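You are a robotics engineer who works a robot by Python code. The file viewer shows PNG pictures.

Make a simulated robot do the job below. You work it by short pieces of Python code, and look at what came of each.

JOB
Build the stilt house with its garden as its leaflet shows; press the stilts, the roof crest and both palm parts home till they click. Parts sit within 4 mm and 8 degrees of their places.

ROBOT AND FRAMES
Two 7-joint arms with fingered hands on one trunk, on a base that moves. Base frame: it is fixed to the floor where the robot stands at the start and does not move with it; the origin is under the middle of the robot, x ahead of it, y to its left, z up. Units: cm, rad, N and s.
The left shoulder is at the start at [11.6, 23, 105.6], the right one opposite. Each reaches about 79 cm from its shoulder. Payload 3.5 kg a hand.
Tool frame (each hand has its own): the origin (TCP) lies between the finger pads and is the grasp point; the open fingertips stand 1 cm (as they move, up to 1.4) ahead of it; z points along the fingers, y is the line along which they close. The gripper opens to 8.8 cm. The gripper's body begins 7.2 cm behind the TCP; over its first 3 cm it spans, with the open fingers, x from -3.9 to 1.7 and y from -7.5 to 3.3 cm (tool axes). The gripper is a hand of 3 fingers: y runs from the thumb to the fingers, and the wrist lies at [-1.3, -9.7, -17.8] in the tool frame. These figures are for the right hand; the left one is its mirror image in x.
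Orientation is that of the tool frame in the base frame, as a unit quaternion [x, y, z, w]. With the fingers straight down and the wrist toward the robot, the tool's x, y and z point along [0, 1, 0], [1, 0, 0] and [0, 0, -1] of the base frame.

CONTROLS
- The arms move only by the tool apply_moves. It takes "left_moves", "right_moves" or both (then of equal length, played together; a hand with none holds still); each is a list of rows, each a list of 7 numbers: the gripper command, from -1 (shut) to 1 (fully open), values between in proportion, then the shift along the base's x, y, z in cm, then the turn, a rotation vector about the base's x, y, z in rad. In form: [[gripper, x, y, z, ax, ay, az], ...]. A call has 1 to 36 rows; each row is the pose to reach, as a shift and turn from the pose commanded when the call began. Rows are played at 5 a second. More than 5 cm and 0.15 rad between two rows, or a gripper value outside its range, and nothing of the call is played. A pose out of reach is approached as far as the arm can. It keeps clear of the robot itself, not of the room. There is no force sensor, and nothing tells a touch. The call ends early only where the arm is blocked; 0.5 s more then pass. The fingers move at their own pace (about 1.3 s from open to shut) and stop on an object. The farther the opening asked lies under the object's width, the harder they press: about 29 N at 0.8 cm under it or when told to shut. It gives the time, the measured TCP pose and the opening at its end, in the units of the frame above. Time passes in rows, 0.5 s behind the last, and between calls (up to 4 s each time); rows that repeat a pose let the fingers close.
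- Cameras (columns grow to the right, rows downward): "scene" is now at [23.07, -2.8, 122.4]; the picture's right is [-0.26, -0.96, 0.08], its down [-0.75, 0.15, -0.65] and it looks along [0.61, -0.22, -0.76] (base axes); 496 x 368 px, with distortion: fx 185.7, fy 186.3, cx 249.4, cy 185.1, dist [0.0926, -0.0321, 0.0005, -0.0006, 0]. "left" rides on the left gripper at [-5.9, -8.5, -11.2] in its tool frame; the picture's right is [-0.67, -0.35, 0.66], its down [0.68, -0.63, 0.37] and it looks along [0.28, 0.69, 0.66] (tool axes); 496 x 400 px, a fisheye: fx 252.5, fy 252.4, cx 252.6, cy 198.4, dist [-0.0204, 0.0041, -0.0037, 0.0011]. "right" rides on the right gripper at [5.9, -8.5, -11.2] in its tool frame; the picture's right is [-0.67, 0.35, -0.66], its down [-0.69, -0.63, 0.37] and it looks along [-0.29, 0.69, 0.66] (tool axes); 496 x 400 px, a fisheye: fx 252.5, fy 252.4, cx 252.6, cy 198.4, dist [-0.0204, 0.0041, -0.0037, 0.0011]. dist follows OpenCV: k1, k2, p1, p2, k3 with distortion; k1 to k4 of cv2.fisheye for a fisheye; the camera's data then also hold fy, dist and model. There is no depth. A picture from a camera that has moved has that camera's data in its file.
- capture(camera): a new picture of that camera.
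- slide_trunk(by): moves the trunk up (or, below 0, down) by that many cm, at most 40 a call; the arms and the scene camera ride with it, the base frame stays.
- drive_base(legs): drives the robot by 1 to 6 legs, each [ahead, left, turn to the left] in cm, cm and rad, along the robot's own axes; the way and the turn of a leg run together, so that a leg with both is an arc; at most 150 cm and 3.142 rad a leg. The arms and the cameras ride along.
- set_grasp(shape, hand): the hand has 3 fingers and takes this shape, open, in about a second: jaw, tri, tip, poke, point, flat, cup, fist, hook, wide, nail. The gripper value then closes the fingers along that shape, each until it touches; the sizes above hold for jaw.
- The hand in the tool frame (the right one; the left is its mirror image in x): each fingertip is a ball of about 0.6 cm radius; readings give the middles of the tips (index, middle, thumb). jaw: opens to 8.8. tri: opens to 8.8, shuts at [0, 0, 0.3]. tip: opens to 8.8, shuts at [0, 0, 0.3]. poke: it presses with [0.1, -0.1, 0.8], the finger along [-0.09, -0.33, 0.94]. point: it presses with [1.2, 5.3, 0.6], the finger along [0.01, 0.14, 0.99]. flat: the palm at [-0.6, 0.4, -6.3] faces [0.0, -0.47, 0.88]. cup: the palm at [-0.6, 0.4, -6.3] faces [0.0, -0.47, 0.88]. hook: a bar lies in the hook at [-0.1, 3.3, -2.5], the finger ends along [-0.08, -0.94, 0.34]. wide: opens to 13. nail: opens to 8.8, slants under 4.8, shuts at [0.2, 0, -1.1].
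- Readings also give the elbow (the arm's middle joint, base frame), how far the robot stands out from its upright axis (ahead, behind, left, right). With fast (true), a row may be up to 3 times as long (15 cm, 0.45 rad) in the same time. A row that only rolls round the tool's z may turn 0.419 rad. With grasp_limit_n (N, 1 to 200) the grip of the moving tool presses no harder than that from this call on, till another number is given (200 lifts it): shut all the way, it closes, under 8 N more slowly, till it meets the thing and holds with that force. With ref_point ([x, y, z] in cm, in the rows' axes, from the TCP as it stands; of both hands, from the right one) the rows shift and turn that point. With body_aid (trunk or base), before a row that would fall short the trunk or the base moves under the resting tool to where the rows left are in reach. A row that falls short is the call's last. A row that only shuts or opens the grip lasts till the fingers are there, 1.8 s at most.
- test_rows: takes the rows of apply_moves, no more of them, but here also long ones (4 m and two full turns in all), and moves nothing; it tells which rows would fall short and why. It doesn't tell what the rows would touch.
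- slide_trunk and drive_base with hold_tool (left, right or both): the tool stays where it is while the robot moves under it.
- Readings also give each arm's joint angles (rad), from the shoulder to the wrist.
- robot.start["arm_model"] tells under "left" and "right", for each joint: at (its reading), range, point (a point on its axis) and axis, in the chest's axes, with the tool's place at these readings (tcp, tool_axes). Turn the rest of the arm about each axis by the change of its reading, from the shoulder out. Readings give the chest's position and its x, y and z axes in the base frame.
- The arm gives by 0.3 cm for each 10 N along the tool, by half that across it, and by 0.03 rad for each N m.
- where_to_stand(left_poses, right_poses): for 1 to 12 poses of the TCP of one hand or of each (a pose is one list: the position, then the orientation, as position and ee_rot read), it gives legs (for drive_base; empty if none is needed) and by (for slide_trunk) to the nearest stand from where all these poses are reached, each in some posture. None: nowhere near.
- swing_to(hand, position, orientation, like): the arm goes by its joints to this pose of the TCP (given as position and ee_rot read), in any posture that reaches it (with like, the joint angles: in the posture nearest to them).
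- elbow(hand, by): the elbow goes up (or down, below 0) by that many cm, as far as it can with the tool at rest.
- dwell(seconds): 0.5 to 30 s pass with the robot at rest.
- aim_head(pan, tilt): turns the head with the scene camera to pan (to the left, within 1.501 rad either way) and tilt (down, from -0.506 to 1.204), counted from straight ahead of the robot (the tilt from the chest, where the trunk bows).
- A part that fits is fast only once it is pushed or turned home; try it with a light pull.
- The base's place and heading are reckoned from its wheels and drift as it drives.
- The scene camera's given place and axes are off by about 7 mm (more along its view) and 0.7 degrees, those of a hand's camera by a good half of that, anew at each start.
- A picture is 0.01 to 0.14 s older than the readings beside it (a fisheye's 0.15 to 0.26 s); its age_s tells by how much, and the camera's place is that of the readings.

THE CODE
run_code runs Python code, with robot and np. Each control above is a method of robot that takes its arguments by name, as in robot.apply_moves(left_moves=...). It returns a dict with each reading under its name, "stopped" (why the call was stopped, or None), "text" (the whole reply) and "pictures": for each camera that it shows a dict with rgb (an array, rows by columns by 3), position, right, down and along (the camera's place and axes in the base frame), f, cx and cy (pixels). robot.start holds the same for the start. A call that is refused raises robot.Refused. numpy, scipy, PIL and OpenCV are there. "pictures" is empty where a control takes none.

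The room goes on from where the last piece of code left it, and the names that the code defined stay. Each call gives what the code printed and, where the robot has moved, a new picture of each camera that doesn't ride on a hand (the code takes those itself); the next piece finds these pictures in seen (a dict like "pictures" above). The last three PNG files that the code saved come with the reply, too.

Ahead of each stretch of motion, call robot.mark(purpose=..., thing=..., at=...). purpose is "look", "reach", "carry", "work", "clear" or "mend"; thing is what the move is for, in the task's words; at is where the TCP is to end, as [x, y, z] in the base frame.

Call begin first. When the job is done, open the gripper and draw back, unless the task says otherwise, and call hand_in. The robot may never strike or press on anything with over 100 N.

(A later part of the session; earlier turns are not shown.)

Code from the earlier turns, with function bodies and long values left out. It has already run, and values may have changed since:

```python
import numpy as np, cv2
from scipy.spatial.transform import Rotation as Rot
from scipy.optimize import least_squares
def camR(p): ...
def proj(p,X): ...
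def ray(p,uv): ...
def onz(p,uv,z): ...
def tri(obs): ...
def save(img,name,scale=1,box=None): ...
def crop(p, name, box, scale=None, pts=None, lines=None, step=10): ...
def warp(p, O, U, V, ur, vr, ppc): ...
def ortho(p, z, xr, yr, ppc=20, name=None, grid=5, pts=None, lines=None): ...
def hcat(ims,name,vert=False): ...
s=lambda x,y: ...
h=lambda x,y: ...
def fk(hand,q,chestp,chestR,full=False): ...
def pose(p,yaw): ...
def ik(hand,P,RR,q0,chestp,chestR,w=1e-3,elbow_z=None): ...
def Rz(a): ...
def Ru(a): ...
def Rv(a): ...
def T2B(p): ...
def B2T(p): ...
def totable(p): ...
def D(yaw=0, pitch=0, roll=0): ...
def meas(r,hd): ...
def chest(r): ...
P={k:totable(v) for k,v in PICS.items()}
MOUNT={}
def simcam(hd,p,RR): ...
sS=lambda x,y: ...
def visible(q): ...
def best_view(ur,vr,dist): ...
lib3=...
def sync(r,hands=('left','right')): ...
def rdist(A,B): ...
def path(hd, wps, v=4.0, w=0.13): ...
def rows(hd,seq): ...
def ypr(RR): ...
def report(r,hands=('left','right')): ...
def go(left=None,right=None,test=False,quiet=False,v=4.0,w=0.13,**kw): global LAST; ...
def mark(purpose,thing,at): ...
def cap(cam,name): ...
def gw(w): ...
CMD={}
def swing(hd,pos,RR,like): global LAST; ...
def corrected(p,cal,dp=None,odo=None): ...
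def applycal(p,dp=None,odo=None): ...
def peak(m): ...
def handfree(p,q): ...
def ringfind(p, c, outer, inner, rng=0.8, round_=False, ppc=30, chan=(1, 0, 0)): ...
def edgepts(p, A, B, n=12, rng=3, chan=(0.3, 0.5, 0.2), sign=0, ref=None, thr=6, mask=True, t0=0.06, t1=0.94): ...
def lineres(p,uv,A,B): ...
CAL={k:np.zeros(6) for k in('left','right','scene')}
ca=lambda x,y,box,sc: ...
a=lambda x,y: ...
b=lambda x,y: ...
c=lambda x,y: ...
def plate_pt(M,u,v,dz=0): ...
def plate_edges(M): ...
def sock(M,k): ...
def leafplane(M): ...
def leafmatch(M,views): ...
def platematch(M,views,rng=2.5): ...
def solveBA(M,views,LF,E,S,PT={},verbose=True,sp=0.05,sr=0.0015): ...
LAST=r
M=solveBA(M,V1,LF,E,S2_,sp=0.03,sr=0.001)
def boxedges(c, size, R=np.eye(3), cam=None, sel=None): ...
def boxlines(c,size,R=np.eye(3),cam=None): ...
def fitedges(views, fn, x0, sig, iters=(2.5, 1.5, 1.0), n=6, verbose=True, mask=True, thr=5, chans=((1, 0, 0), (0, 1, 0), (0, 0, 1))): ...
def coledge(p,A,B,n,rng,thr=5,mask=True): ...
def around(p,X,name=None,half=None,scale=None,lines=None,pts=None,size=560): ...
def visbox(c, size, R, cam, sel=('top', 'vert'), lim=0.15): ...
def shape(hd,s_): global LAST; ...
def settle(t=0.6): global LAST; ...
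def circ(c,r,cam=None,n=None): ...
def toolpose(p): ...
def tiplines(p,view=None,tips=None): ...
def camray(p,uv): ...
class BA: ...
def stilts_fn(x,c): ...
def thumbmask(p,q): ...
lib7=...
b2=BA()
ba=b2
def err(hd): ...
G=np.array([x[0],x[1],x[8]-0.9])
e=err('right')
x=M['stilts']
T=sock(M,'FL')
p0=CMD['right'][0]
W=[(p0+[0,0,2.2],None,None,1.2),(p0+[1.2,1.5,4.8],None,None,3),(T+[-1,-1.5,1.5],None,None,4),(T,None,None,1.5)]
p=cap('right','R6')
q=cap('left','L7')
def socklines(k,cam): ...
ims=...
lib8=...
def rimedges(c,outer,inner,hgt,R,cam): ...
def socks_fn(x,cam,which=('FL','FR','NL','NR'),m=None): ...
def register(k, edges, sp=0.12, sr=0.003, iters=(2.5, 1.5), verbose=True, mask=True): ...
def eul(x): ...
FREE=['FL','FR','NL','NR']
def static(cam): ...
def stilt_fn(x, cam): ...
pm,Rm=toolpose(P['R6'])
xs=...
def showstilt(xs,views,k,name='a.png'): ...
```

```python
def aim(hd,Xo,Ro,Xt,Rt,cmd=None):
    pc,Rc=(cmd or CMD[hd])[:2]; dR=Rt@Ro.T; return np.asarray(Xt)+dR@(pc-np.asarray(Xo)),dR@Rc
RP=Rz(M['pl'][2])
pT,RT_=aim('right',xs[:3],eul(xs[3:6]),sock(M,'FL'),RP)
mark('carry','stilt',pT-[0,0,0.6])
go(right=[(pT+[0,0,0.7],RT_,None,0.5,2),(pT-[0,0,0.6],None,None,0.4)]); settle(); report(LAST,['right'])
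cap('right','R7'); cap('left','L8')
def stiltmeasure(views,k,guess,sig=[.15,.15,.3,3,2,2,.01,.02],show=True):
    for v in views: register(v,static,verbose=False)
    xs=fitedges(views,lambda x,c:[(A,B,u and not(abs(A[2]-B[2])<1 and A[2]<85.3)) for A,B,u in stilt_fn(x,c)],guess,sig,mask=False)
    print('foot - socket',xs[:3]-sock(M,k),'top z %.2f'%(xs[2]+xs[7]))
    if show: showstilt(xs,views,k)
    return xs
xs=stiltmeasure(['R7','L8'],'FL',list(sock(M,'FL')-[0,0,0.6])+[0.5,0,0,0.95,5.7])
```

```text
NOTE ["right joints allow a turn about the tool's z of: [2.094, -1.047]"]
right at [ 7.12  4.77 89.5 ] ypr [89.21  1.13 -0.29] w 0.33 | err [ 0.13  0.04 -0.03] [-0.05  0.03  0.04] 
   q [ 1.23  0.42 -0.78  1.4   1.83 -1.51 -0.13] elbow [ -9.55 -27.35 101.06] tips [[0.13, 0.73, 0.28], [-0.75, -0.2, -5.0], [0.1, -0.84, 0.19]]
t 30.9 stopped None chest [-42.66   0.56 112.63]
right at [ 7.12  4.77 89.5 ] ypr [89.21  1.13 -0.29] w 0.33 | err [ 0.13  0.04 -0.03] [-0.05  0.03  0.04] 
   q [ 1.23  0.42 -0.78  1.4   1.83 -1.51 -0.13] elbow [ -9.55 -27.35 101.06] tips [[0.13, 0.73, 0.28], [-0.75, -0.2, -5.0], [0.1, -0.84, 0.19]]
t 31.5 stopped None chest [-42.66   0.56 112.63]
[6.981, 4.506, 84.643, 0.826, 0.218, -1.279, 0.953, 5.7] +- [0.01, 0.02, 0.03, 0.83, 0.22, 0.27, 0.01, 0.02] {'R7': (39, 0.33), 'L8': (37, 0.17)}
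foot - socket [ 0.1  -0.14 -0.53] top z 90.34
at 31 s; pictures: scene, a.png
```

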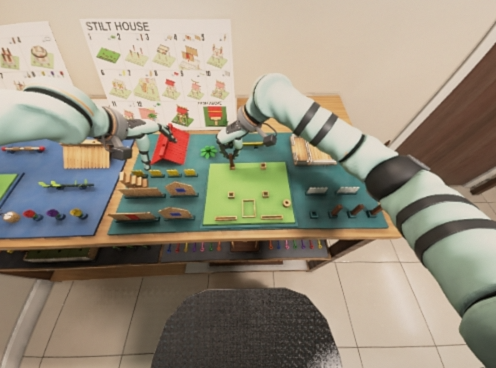

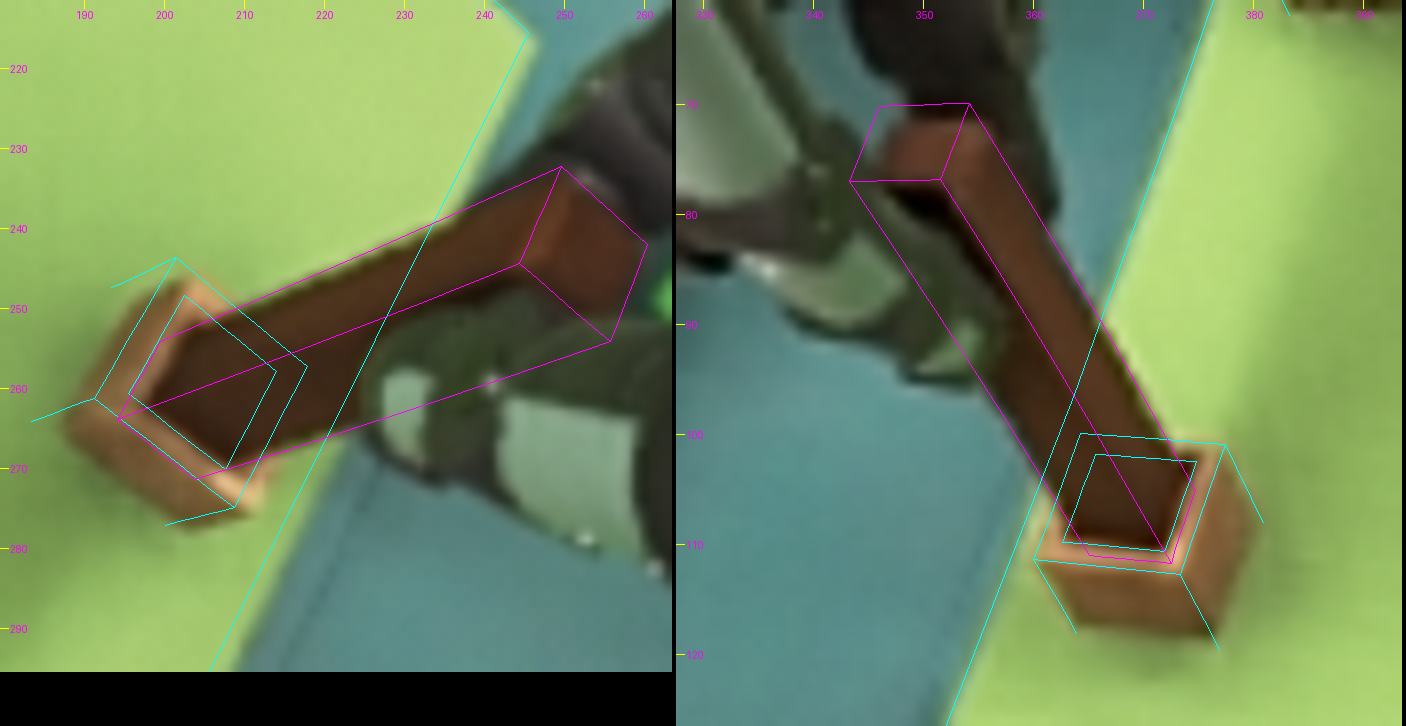

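```python
for k in('R7','L8'): register(k,static)
p=P['R7']; ln=lambda p:[(np.array(e[:2]),(255,0,255)) for e in static(p) if e[2]]
i1=crop(p,None,(20,100,270,400),3,lines=ln(p)); applycal(p); i2=crop(p,None,(20,100,270,400),3,lines=ln(p)); hcat([i1,i2],'a.png')
```

```text
reg R7 [-0.06 -0.06 -0.13] [-0.25 -2.85  0.02] 158 med 0.31
reg L8 [0.04 0.06 0.01] [0.81 0.82 0.28] 150 med 0.13
at 31 s; pictures: a.png
```

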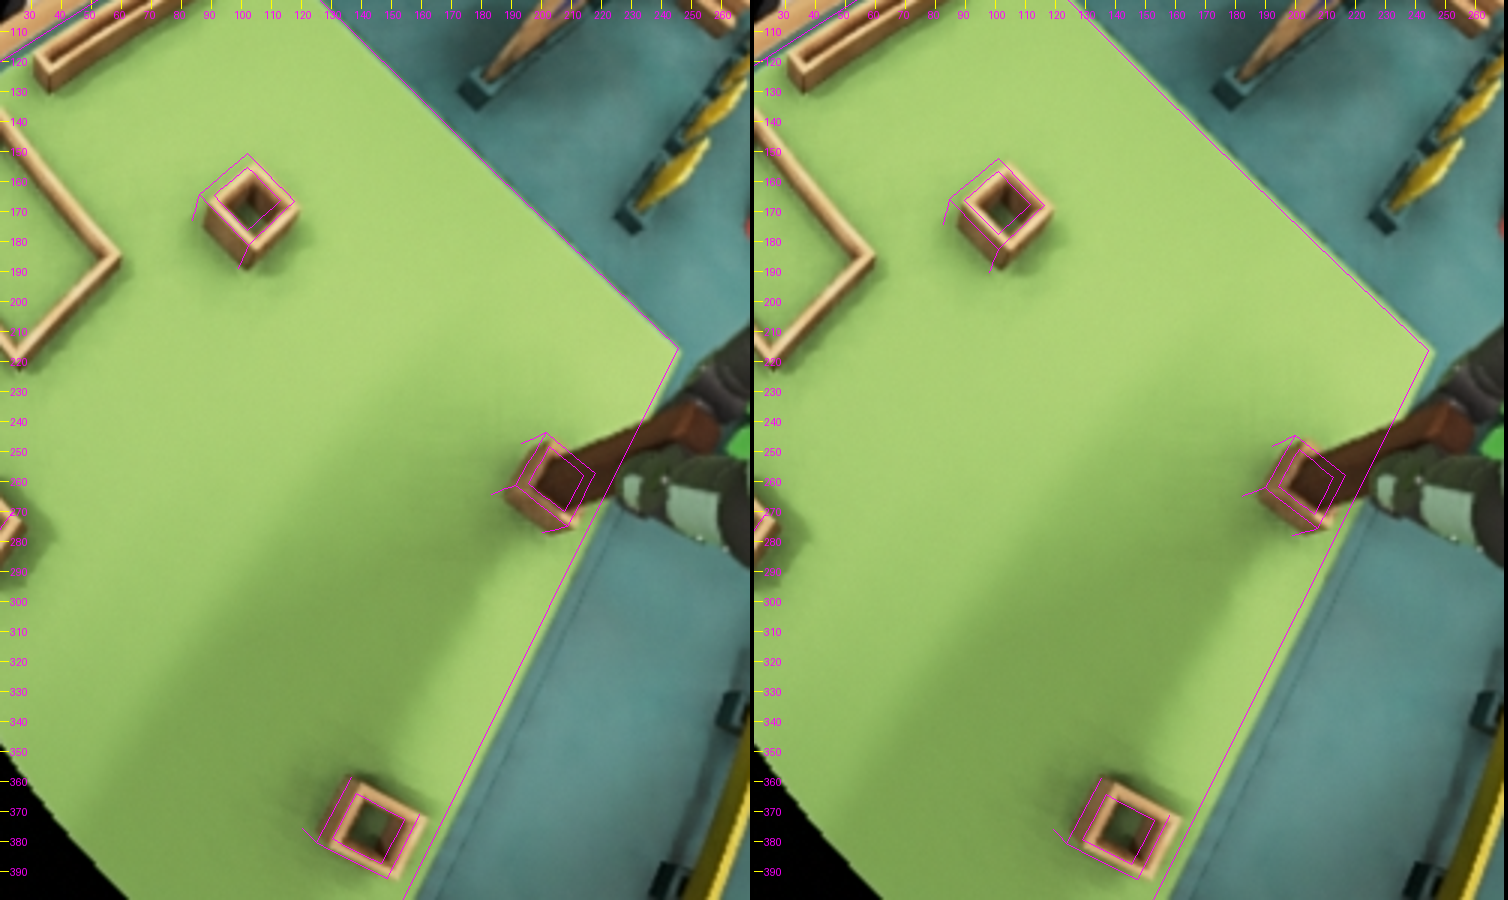

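```python
lib9=r'''
def coarse(k,socks,sp=0.15,sr=0.003,mask=True,rng=5,edges=(0,1,2,3)):
    p=P[k]; applycal(p); sg=np.array([sp]*3+[sr]*3); E,S=platematch(M,[k],rng)
    E=[e for e in E if e[1] in edges]; S=[s_ for s_ in S if s_[1] in socks]; ed=plate_edges(M)
    def f(d):
        c=corrected(p,CAL[p['cam']],d)
        z=np.concatenate([lineres(c,uv,*ed[i])/0.7 for _,i,uv in E]+[(proj(c,sock(M,n))-uv)/0.3 for _,n,uv in S]+[np.zeros(0)])
        return np.concatenate([np.sign(z)*np.sqrt(8*(np.sqrt(1+z*z/4)-1)+1e-14),d/sg])
    return least_squares(f,np.zeros(6),x_scale=sg).x
'''
exec(lib9); open('lib9.py','w').write(lib9)
lib8=lib8.replace("iters=(2.5,1.5),verbose=True,mask=True):","iters=(1.5,1.0),verbose=True,mask=True,dp0=None):").replace("dp=np.zeros(6); sg=np.array([sp]*3+[sr]*3); applycal(p)","dp=coarse(k,FREE+['P']) if dp0 is None else np.array(dp0,float); sg=np.array([sp]*3+[sr]*3); applycal(p,dp)")
lib8=lib8.replace("    if verbose: print('reg'","    if verbose and 'cmd' in p: print('   true-cmd',truetool(p)[0]-p['cmd'][0],'read-cmd',toolpose(p)[0]-p['cmd'][0])\n    if verbose: print('reg'")
lib8+=r'''
def truetool(p):
    c=CAL[p['cam']]; R=camR(p)@Rot.from_rotvec(c[3:]).as_matrix().T; pos=p['position']-R@c[:3]
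    m=MOUNT[p['cam']]; RR=R@m[1].T; return pos-RR@m[0],RR
'''
exec(lib8); open('lib8.py','w').write(lib8)
for k in('R3b','R6','R7','L6b','L7','L8'): register(k,static)
FREE=['FR','NL','NR']
xs=stiltmeasure(['R7','L8'],'FL',list(sock(M,'FL')-[0,0,0.6])+[0.5,0,0,0.95,5.7])
```

```text
true-cmd [-0.04 -0.06  0.05] read-cmd [-0.05 -0.04 -0.04]
reg R3b [ 0.01 -0.01  0.08] [-0.78 -0.35  0.44] 125 med 0.23
   true-cmd [-0.01 -0.11 -0.07] read-cmd [ 0.02 -0.02 -0.03]
reg R6 [-0.02 -0.1  -0.03] [-0.08  0.42  1.26] 217 med 0.20
   true-cmd [-0.02 -0.03 -0.11] read-cmd [ 0.24  0.08 -0.04]
reg R7 [-0.24 -0.12 -0.06] [-0.36  0.64  0.68] 203 med 0.21
   true-cmd [-0.08  0.17 -0.1 ] read-cmd [-0.06  0.15 -0.1 ]
reg L6b [-0.01  0.01  0.01] [0.24 0.95 0.29] 153 med 0.15
   true-cmd [-0.06  0.29 -0.12] read-cmd [-0.09  0.21 -0.11]
reg L7 [ 0.04  0.06 -0.  ] [0.68 0.92 0.59] 152 med 0.14
   true-cmd [-0.06  0.27 -0.1 ] read-cmd [-0.09  0.2  -0.11]
reg L8 [0.04 0.05 0.02] [1.31 0.95 0.36] 148 med 0.12
[6.891, 4.666, 84.524, 0.696, -0.089, -0.448, 0.953, 5.7] +- [0.01, 0.02, 0.02, 0.85, 0.22, 0.26, 0.01, 0.02] {'R7': (37, 0.24), 'L8': (34, 0.14)}
foot - socket [ 0.01  0.02 -0.65] top z 90.22
at 31 s; pictures: a.png
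```

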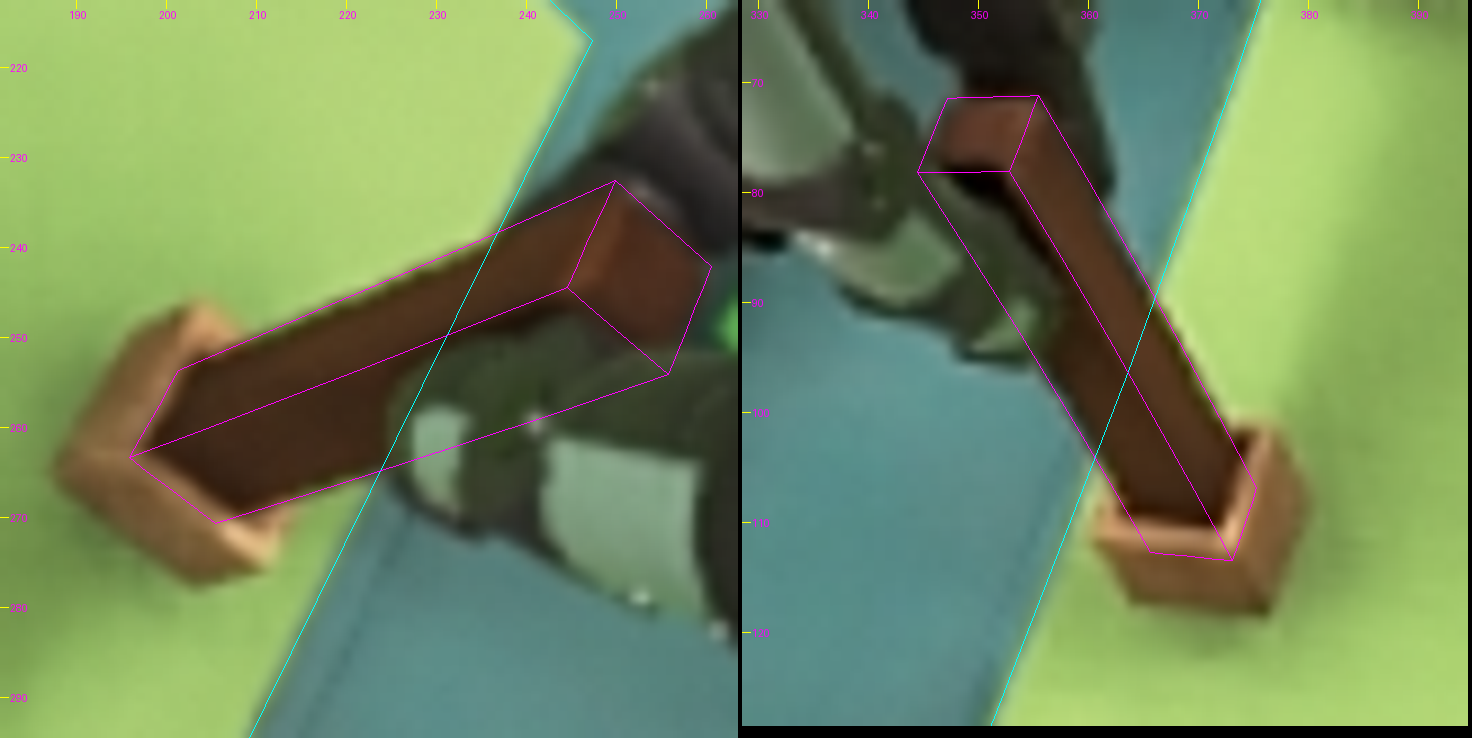

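```python
mark('work','stilt',pT-[0,0,1.8])
go(right=[(pT-[0,0,1.8],None,-1,0.3)],grasp_limit_n=30); settle(); report(LAST,['right'])
cap('right','R8'); cap('left','L9')
xs=stiltmeasure(['R8','L9'],'FL',list(sock(M,'FL')-[0,0,1.2])+[0.5,0,0,0.95,5.7])
print(truetool(P['R8'])[0]-CMD['right'][0])
```

```text
NOTE ["right joints allow a turn about the tool's z of: [2.094, -1.047]"]
right at [ 6.93  4.72 88.87] ypr [88.97  1.47 -0.42] w 0.27 | err [-0.07 -0.    0.54] [ 0.28 -0.11 -0.19] 
   q [ 1.22  0.42 -0.78  1.4   1.82 -1.5  -0.15] elbow [-10.07 -27.41 100.69] tips [[0.13, 0.73, 0.28], [-0.75, -0.2, -5.0], [0.04, -0.83, 0.17]]
t 32.5 stopped None chest [-42.86   0.62 112.61]
right at [ 6.94  4.72 88.86] ypr [88.97  1.36 -0.3 ] w 0.27 | err [-0.06 -0.    0.53] [ 0.18  0.01 -0.19] 
   q [ 1.22  0.42 -0.78  1.4   1.82 -1.5  -0.15] elbow [-10.07 -27.41 100.69] tips [[0.13, 0.73, 0.28], [-0.75, -0.2, -5.0], [0.04, -0.83, 0.17]]
t 33.1 stopped None chest [-42.85   0.61 112.6 ]
[6.894, 4.651, 83.987, 1.124, -0.172, -0.034, 0.958, 5.7] +- [0.02, 0.02, 0.03, 0.77, 0.25, 0.31, 0.01, 0.02] {'R8': (38, 0.23), 'L9': (32, 0.14)}
foot - socket [ 0.01  0.01 -1.18] top z 89.69
[-0.09 -0.11  0.42]
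at 33 s; pictures: scene, a.png
```

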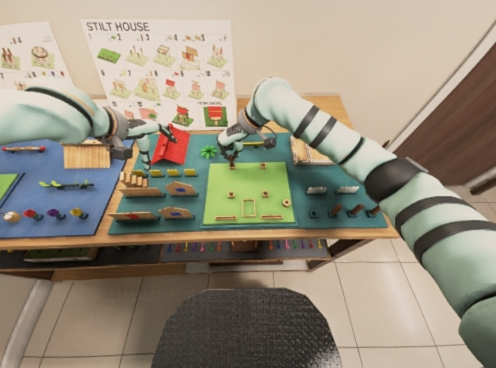

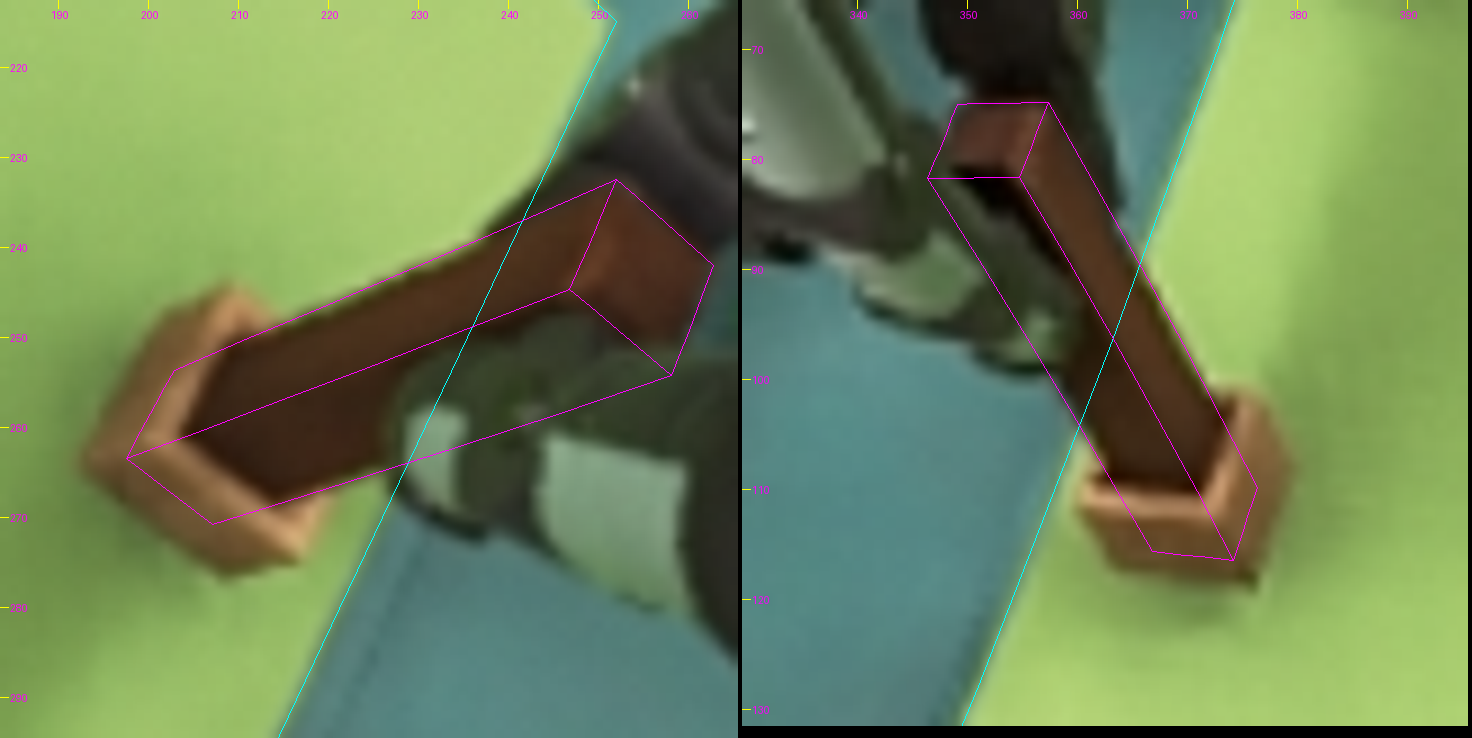

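```python
mark('work','stilt',pT-[0,0,0.65])
go(right=[(pT-[0,0,1.15],None,-1,0.35),(pT-[0,0,0.65],None,-1,0.25)],grasp_limit_n=2.5); settle(0.5); report(LAST,['right'])
cap('right','R9'); cap('left','L10')
xs=stiltmeasure(['R9','L10'],'FL',list(sock(M,'FL')-[0,0,1.1])+[0.5,0,0,0.95,5.7])
print(truetool(P['R9'])[0]-CMD['right'][0]); register('L10',static)
```

```text
NOTE ["right joints allow a turn about the tool's z of: [2.094, -1.222]"]
right at [ 6.98  4.79 89.55] ypr [89.09  1.24 -0.41] w 0.32 | err [-0.02  0.07  0.07] [ 0.05 -0.09 -0.07] 
   q [ 1.23  0.43 -0.78  1.4   1.84 -1.51 -0.13] elbow [ -9.81 -27.32 101.48] tips [[0.13, 0.84, 0.39], [-0.68, -0.2, -4.73], [0.08, -1.08, 0.27]]
t 34.5 stopped None chest [-42.69   0.52 112.7 ]
right at [ 6.94  4.65 89.59] ypr [89.09  1.24 -0.41] w 0.24 | err [-0.06 -0.07  0.11] [ 0.05 -0.09 -0.07] 
   q [ 1.23  0.43 -0.78  1.41  1.84 -1.51 -0.13] elbow [ -9.8  -27.36 101.04] tips [[0.13, 0.84, 0.39], [-0.75, -0.25, -4.47], [0.08, -1.08, 0.27]]
t 35.0 stopped None chest [-42.68   0.53 112.7 ]
[6.899, 4.603, 84.278, 0.279, -0.335, -0.279, 0.956, 5.701] +- [0.02, 0.02, 0.03, 0.74, 0.22, 0.3, 0.01, 0.02] {'R9': (40, 0.18), 'L10': (38, 0.19)}
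foot - socket [ 0.02 -0.04 -0.89] top z 89.98
[-0.02 -0.09 -0.01]
   true-cmd [-0.13  0.31 -0.14] read-cmd [-0.13  0.27 -0.24]
reg L10 [0.01 0.03 0.11] [-0.32  1.31  1.46] 119 med 0.12
at 35 s; pictures: scene, a.png
```

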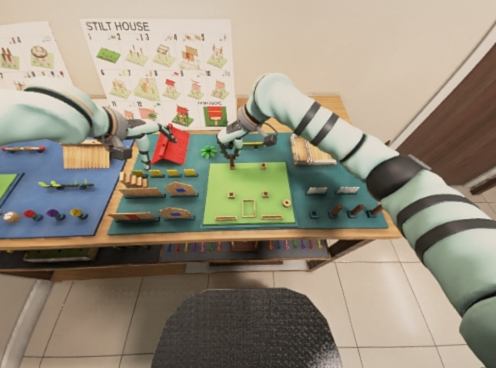

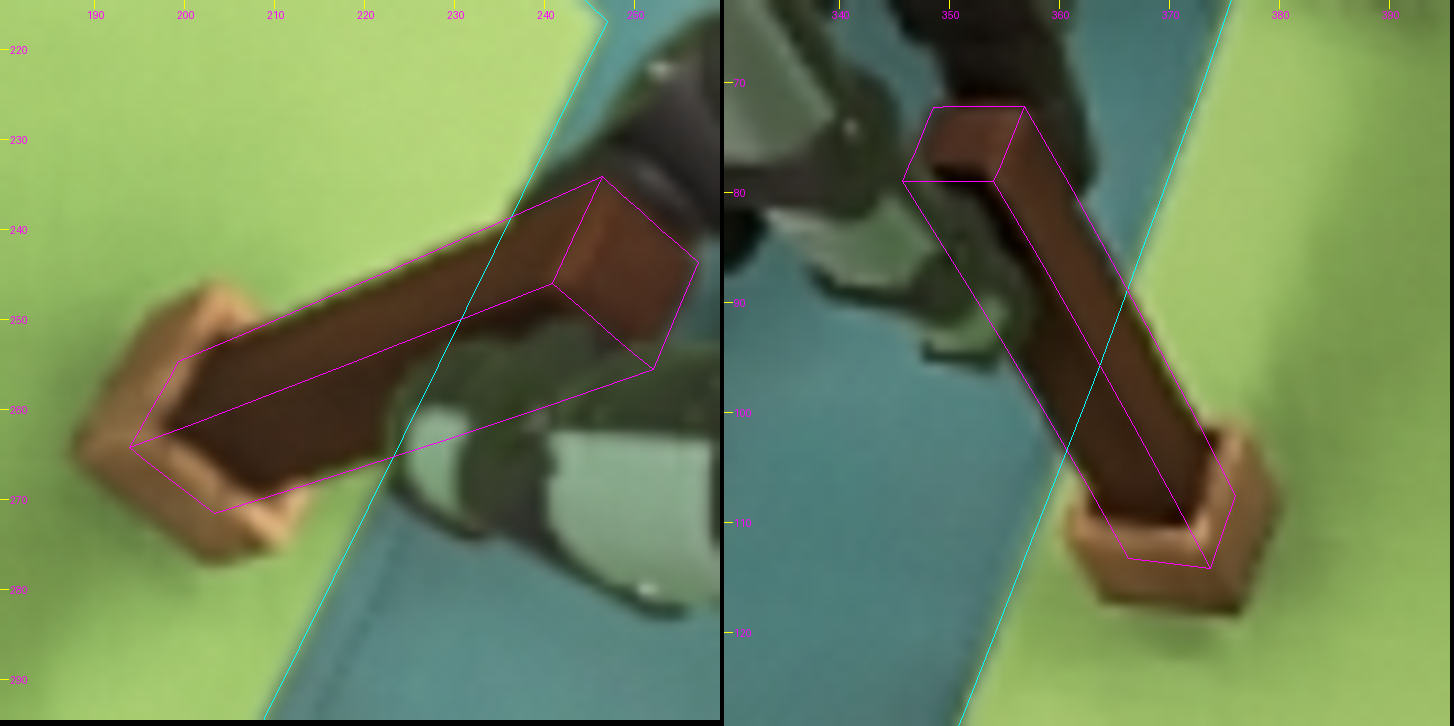

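```python
mark('mend','stilt',pT+[0,0,0.7])
go(right=[(None,None,-1)],grasp_limit_n=200,quiet=True)
go(right=[(pT+[0,0,0.7],None,-1,0.5)],quiet=True)
mark('work','stilt',pT-[0,0,2.1])
go(right=[(pT-[0,0,1.1],None,-1,0.4)]); settle(0.5)
cap('right','R10'); cap('left','L11')
xs=stiltmeasure(['R10','L11'],'FL',list(sock(M,'FL')-[0,0,1.1])+[0.5,0,0,0.95,5.7],show=False)
tp=truetool(P['R10'])[0]; print(tp-CMD['right'][0],'top-tcp',xs[2]+xs[7]-tp[2])
go(right=[(pT-[0,0,2.1],None,-1,0.25)]); settle(0.5)
cap('right','R11'); cap('left','L12')
xs=stiltmeasure(['R11','L12'],'FL',list(sock(M,'FL')-[0,0,1.2])+[0.5,0,0,0.95,5.7])
tp=truetool(P['R11'])[0]; print(tp-CMD['right'][0],'top-tcp',xs[2]+xs[7]-tp[2])
```

```text
NOTE ["right joints allow a turn about the tool's z of: [2.094, -1.222]"]
NOTE ["right joints allow a turn about the tool's z of: [2.269, -1.222]"]
NOTE ["right joints allow a turn about the tool's z of: [2.094, -1.047]"]
right at [ 6.92  4.77 89.22] ypr [89.09  1.24 -0.41] w 0.28 | err [-0.07  0.05  0.19] [ 0.05 -0.09 -0.07] 
   q [ 1.22  0.43 -0.79  1.4   1.83 -1.5  -0.14] elbow [ -9.81 -27.22 100.97] tips [[0.1, 0.44, 0.26], [-0.73, -0.22, -4.91], [0.0, -0.65, 0.13]]
t 38.3 stopped None chest [-42.73   0.53 112.7 ]
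[6.868, 4.588, 84.132, 3.321, 0.329, -1.539, 0.948, 5.7] +- [0.01, 0.02, 0.02, 0.83, 0.22, 0.25, 0.01, 0.02] {'R10': (35, 0.28), 'L11': (41, 0.2)}
foot - socket [-0.01 -0.06 -1.04] top z 89.83
[-0.06 -0.05  0.01] top-tcp 0.7920550705515836
NOTE ["right joints allow a turn about the tool's z of: [2.269, -1.047]"]
right at [ 7.04  4.65 88.64] ypr [88.97  1.25 -0.3 ] w 0.27 | err [ 0.04 -0.08  0.61] [ 0.06  0.02 -0.19] 
   q [ 1.2   0.41 -0.76  1.39  1.81 -1.51 -0.15] elbow [-10.22 -26.93 100.42] tips [[0.1, 0.44, 0.26], [-0.73, -0.22, -4.91], [0.0, -0.65, 0.13]]
t 39.9 stopped None chest [-42.8    0.54 112.61]
[6.903, 4.597, 84.0, 3.951, -0.247, -0.798, 0.953, 5.7] +- [0.01, 0.02, 0.02, 0.85, 0.22, 0.27, 0.01, 0.02] {'R11': (33, 0.25), 'L12': (38, 0.16)}
foot - socket [ 0.02 -0.05 -1.17] top z 89.70
[-0.1  -0.11  0.56] top-tcp 1.1091960281371769
at 40 s; pictures: scene, a.png
```

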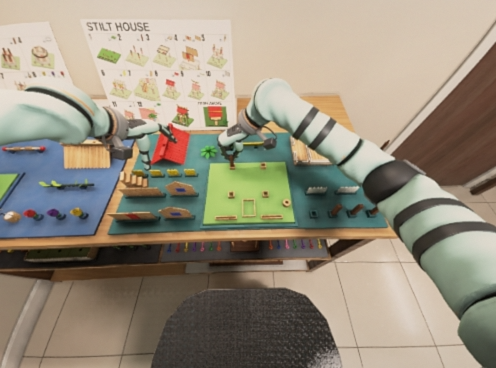

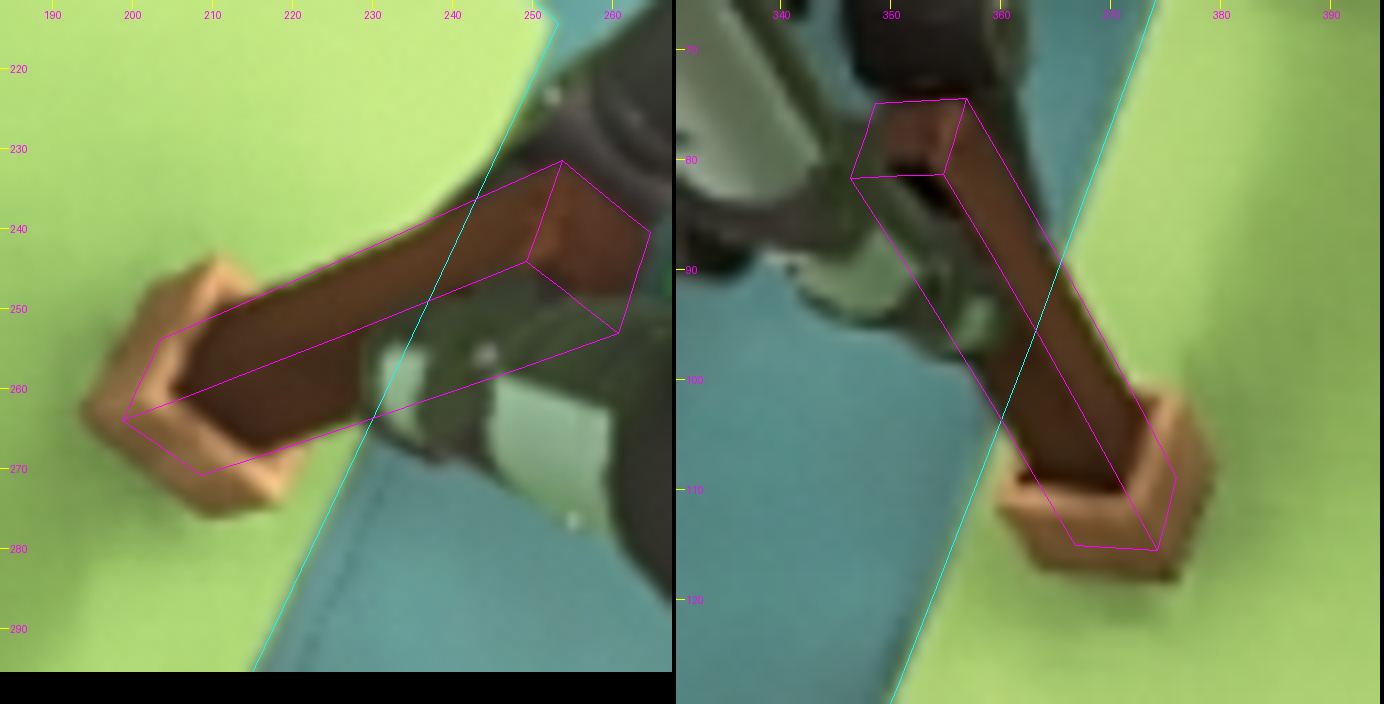

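```python
lib3=lib3.replace("'chest ','head pan'))]","'chest ','head pan','left joints allow','right joints allow'))]"); exec(lib3); open('lib3.py','w').write(lib3)
mark('work','stilt',pT-[0,0,0.9])
go(right=[(pT-[0,0,1.55],None,-1,0.3)],quiet=True)
go(right=[(None,None,-1,None,3)],grasp_limit_n=1.5); settle(0.5)
cap('right','R12'); cap('left','L13')
xs=stiltmeasure(['R12','L13'],'FL',list(sock(M,'FL')-[0,0,1.15])+[2,0,0,0.95,5.7],show=False)
tp=truetool(P['R12'])[0]; print(tp-CMD['right'][0],'top-tcp',xs[2]+xs[7]-tp[2])
go(right=[(pT-[0,0,0.95],None,-1,0.2)]); settle(0.5)
cap('right','R13'); cap('left','L14')
xs=stiltmeasure(['R13','L14'],'FL',list(sock(M,'FL')-[0,0,1.0])+[2,0,0,0.95,5.7])
tp=truetool(P['R13'])[0]; print(tp-CMD['right'][0],'top-tcp',xs[2]+xs[7]-tp[2])
```

```text
right at [ 7.    4.71 88.72] ypr [89.09  1.14 -0.18] w 0.41 | err [-0.   -0.01  0.14] [-0.04  0.14 -0.07] 
   q [ 1.21  0.41 -0.77  1.4   1.81 -1.52 -0.15] elbow [-10.16 -26.97 100.38] tips [[0.14, 0.68, 0.3], [-0.7, -0.18, -4.77], [0.1, -0.81, 0.19]]
t 42.0 stopped None chest [-42.62   0.53 112.71]
[6.896, 4.664, 83.993, 3.067, -0.029, 0.247, 0.946, 5.7] +- [0.01, 0.02, 0.02, 0.8, 0.22, 0.25, 0.01, 0.02] {'R12': (38, 0.18), 'L13': (37, 0.15)}
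foot - socket [ 0.02  0.02 -1.18] top z 89.69
[-0.05 -0.11  0.05] top-tcp 1.0622723882990783
right at [ 7.04  4.59 89.24] ypr [89.09  1.25 -0.18] w 0.23 | err [ 0.04 -0.13  0.06] [ 0.07  0.13 -0.07] 
   q [ 1.22  0.41 -0.77  1.4   1.82 -1.52 -0.14] elbow [-10.06 -27.38 100.53] tips [[0.09, 0.72, 0.41], [-0.73, -0.34, -4.21], [-0.01, -0.92, 0.35]]
t 43.4 stopped None chest [-42.55   0.53 112.57]
[6.848, 4.618, 84.197, 3.391, 0.742, -0.285, 0.954, 5.7] +- [0.01, 0.02, 0.02, 0.7, 0.19, 0.23, 0.01, 0.02] {'R13': (37, 0.12), 'L14': (41, 0.15)}
foot - socket [-0.03 -0.03 -0.97] top z 89.90
[ 0.   -0.09 -0.11] top-tcp 0.8209061119341499
at 44 s; pictures: scene, a.png
```

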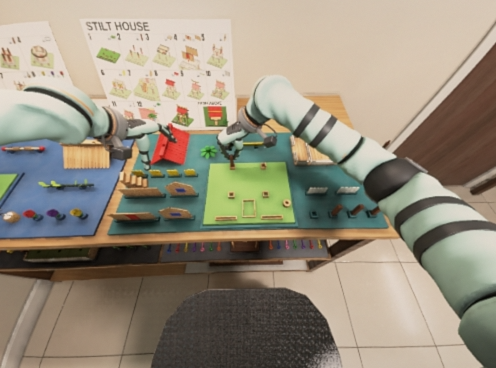

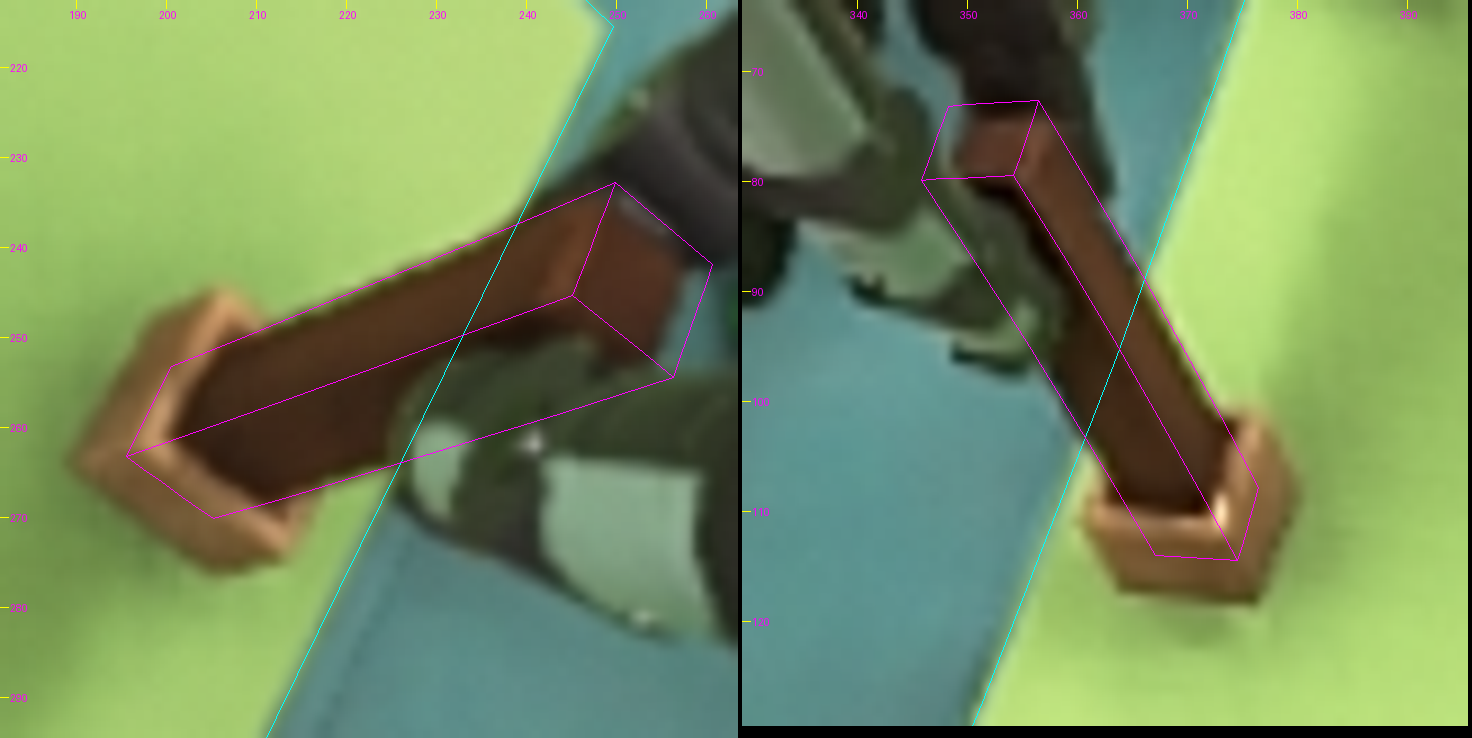

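```python
xs=stiltmeasure(['R13','L14'],'FL',list(sock(M,'FL')-[0,0,1.2])+[2,0,0,0.95,5.7],show=False)
c=sock(M,'FL')+[0,0,5.7-1.18]
hcat([around(P[v],[c,c-[0,0,1]],half=12,lines=boxlines(c,(.95,.95,5.7),RP,P[v]),size=300) for v in('L9','L10','L12','L13','L14')],'a.png')
```

```text
[6.886, 4.638, 83.958, 3.556, 0.109, -0.002, 0.959, 5.7] +- [0.02, 0.02, 0.02, 0.77, 0.23, 0.26, 0.01, 0.02] {'R13': (36, 0.14), 'L14': (42, 0.16)}
foot - socket [ 0.01 -0.01 -1.21] top z 89.66
at 44 s; pictures: a.png
```

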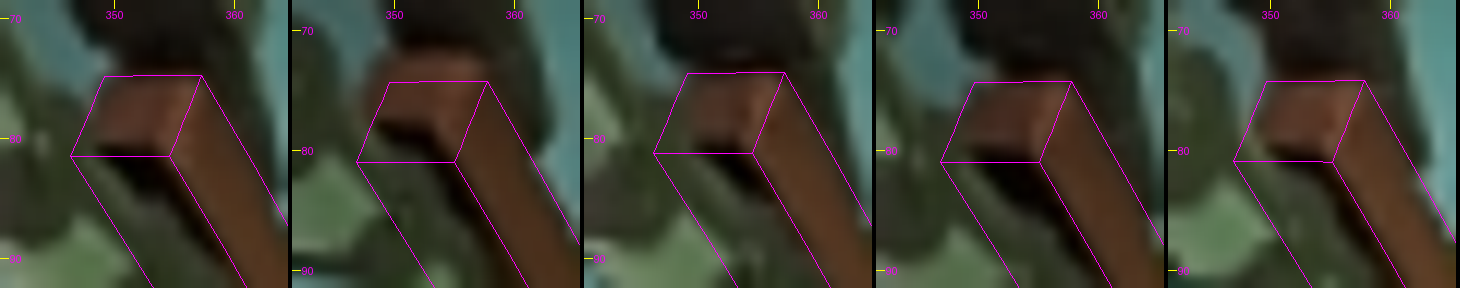

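```python
BIAS={'right':np.array([-0.02,-0.08,-0.08]),'left':np.array([-0.07,0.27,-0.1])}
def cap(cam,name):
    p=totable(robot.capture(camera=cam)['pictures'][cam]); p['cam']=cam
    if cam!='scene':
        p['meas']=meas(LAST,cam); p['cmd']=(CMD[cam][0].copy(),CMD[cam][1].copy()); p['width']=LAST[cam+'_width']; p['tips']=LAST[cam+'_fingertips']
    P[name]=p; applycal(p); return p
NP=[20]
def both(*cams):
    NP[0]+=1; out=[]
    for c in cams or ('right','left'): k=c[0].upper()+str(NP[0]); cap(c,k); out.append(k)
    print('pictures',out); return out
def fetch_stilt(i,k):
    x=M['stilts']; G=np.array([x[2*i]+0.1,x[2*i+1]+0.05,x[8]-0.8]); R=D(90.3)
    p0=CMD['right'][0]
    mark('clear','stilt',p0+[0,0,3.2])
    go(right=[(None,None,gw(2.4))],grasp_limit_n=20,quiet=True)
    mark('reach','stilt',G)
    go(right=[(p0+[0,0,3.0],None,None,1.5),(p0+[-1,-2,4.3],None,None,3),(G+[0.5,1.5,5.0],R,None,4.5),(G+[0,0,2.5],None,None,3),(G,None,None,1.25)],quiet=True)
    mark('work','stilt',G)
    go(right=[(None,None,-1)],grasp_limit_n=20)
    T=sock(M,k)+[0.12,0.15,0]; T[2]=91.2
    mark('carry','stilt',T)
    go(right=[(G+[0,0,2.2],None,None,1.2),(G+[0.6,1.2,5.5],None,None,3.5),(T+[-0.5,-1.5,1.8],D(89.8,0.6),None,4),(T,None,None,1.3)],quiet=True); settle(); report(LAST,['right'])
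    return hover_stilt(k)
def hover_stilt(k):
    vs=both()
    for v in vs: register(v,static)
    pm,Rm=truetool(P[vs[0]])
    xs=fitedges(vs,stilt_fn,list(pm+[-0.1,0,0.8-5.7])+[0.5,0,0,0.95,5.7],[.2,.2,.3,5,3,3,.02,.05],iters=(3.5,2,1.2,1.0),mask=False)
    print('foot - socket',xs[:3]-sock(M,k)); showstilt(xs,vs,k); return xs
xs=fetch_stilt(1,'NL')
```

```text
right at [ -8.51 -22.71  87.72] ypr [90.35 -0.    0.  ] w 0.4 | err [0.06 0.02 0.1 ] [0.   0.   0.05] 
   q [ 0.44  1.21 -0.3   2.16  2.17 -1.51 -0.38] elbow [-29.66 -50.69 102.16] tips [[0.06, 0.68, 0.32], [-0.6, -0.23, -4.45], [0.07, -0.86, 0.19]]
t 50.4 stopped None chest [-42.75   0.53 112.67]
right at [-3.04  4.7  91.26] ypr [89.89  0.24  0.1 ] w 0.38 | err [-0.03 -0.    0.06] [-0.36  0.1   0.09] 
   q [ 1.16  0.53 -0.84  1.86  1.77 -1.54  0.22] elbow [-10.59 -30.71  99.96] tips [[0.06, 0.68, 0.32], [-0.71, -0.17, -4.91], [0.07, -0.86, 0.19]]
t 54.7 stopped None chest [-42.69   0.7  112.68]
pictures ['R21', 'L21']
   true-cmd [-0.08 -0.07 -0.07] read-cmd [ 0.07 -0.06  0.02]
reg R21 [-0.13 -0.02 -0.08] [-0.33  0.63  1.49] 116 med 0.20
   true-cmd [-0.11  0.3  -0.1 ] read-cmd [ 0.08  0.31 -0.11]
reg L21 [-0.16  0.01  0.04] [-0.62  2.28 -1.06] 107 med 0.16
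[-2.974, 4.531, 86.226, 1.778, -2.284, -0.147, 0.945, 5.788] +- [0.01, 0.02, 0.03, 0.94, 0.18, 0.22, 0.01, 0.03] {'R21': (46, 0.15), 'L21': (19, 0.39)}
foot - socket [ 0.16 -0.03  1.06]
at 55 s; pictures: scene, a.png
```

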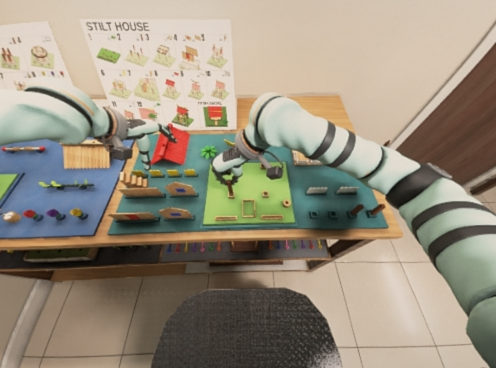

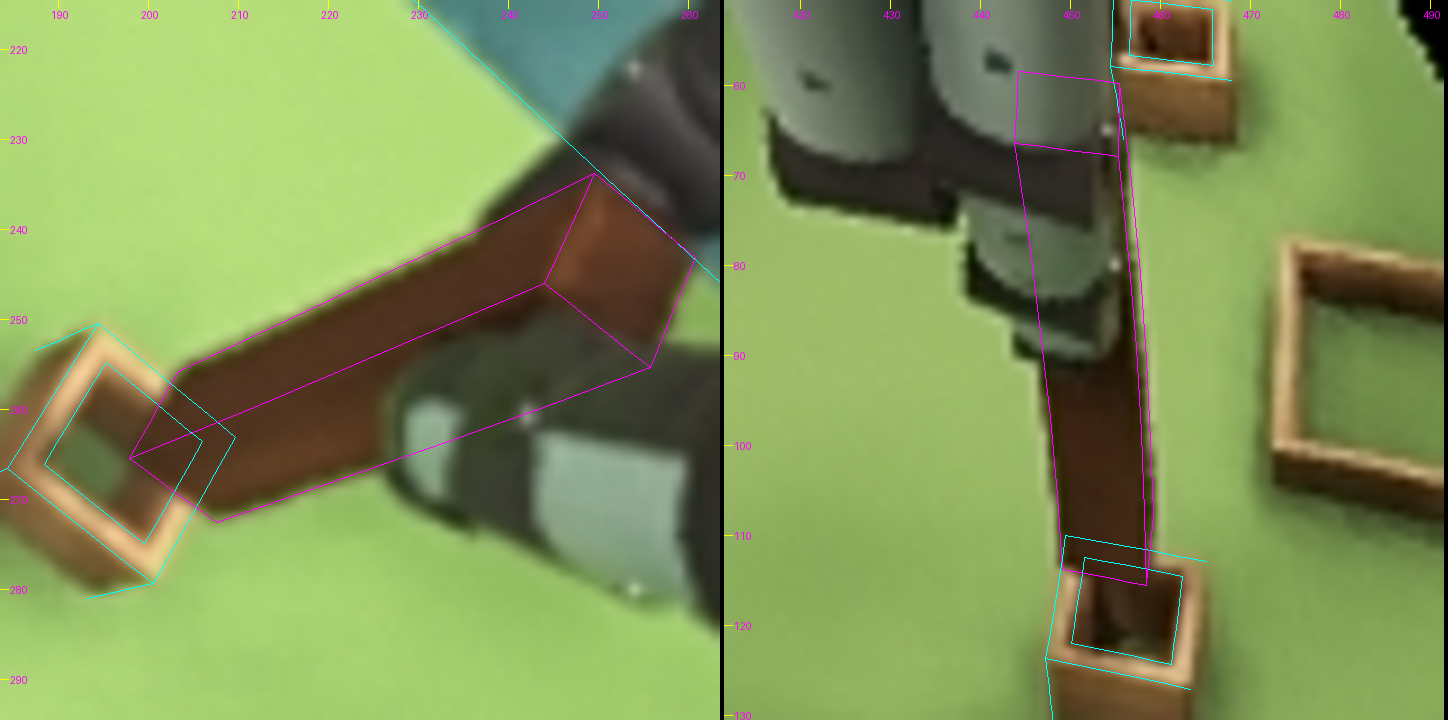

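```python
def lowmask(tcp,dz=1.4):
    # in the other hand's picture keep only what lies below the fingers
    def m(p,q):
        if p['cam']=='right': return np.linalg.norm(q-np.array([238,260]))>14 and not(q[0]>238 and q[1]>250)
        a=proj(p,tcp+[0,0.9,-dz]); b=proj(p,tcp+[0,0.9,-dz-1]); return (q-a)@(b-a)>0
    return m
def hover_stilt(k,vs=None):
    vs=vs or both()
    for v in vs: register(v,static)
    pm,Rm=truetool(P[vs[0]])
    xs=fitedges(vs,stilt_fn,list(pm+[-0.1,0,0.8-5.7])+[0.5,0,0,0.95,5.7],[.2,.2,.3,5,3,3,.01,.01],iters=(3.5,2,1.2,1.0),mask=lowmask(pm))
    print('foot - socket',xs[:3]-sock(M,k)); showstilt(xs,vs,k); return xs
xs=hover_stilt('NL',['R21','L21'])
```

```text
true-cmd [-0.08 -0.07 -0.07] read-cmd [ 0.07 -0.06  0.02]
reg R21 [-0.13 -0.02 -0.08] [-0.33  0.63  1.49] 116 med 0.20
   true-cmd [-0.11  0.3  -0.1 ] read-cmd [ 0.08  0.31 -0.11]
reg L21 [-0.16  0.01  0.04] [-0.62  2.28 -1.06] 107 med 0.16
[-2.973, 4.541, 86.19, -0.074, -1.606, -1.035, 0.955, 5.7] +- [0.01, 0.02, 0.03, 1.42, 0.2, 0.31, 0.01, 0.01] {'R21': (37, 0.11), 'L21': (8, 0.16)}
foot - socket [ 0.16 -0.02  1.02]
at 55 s; pictures: a.png
```

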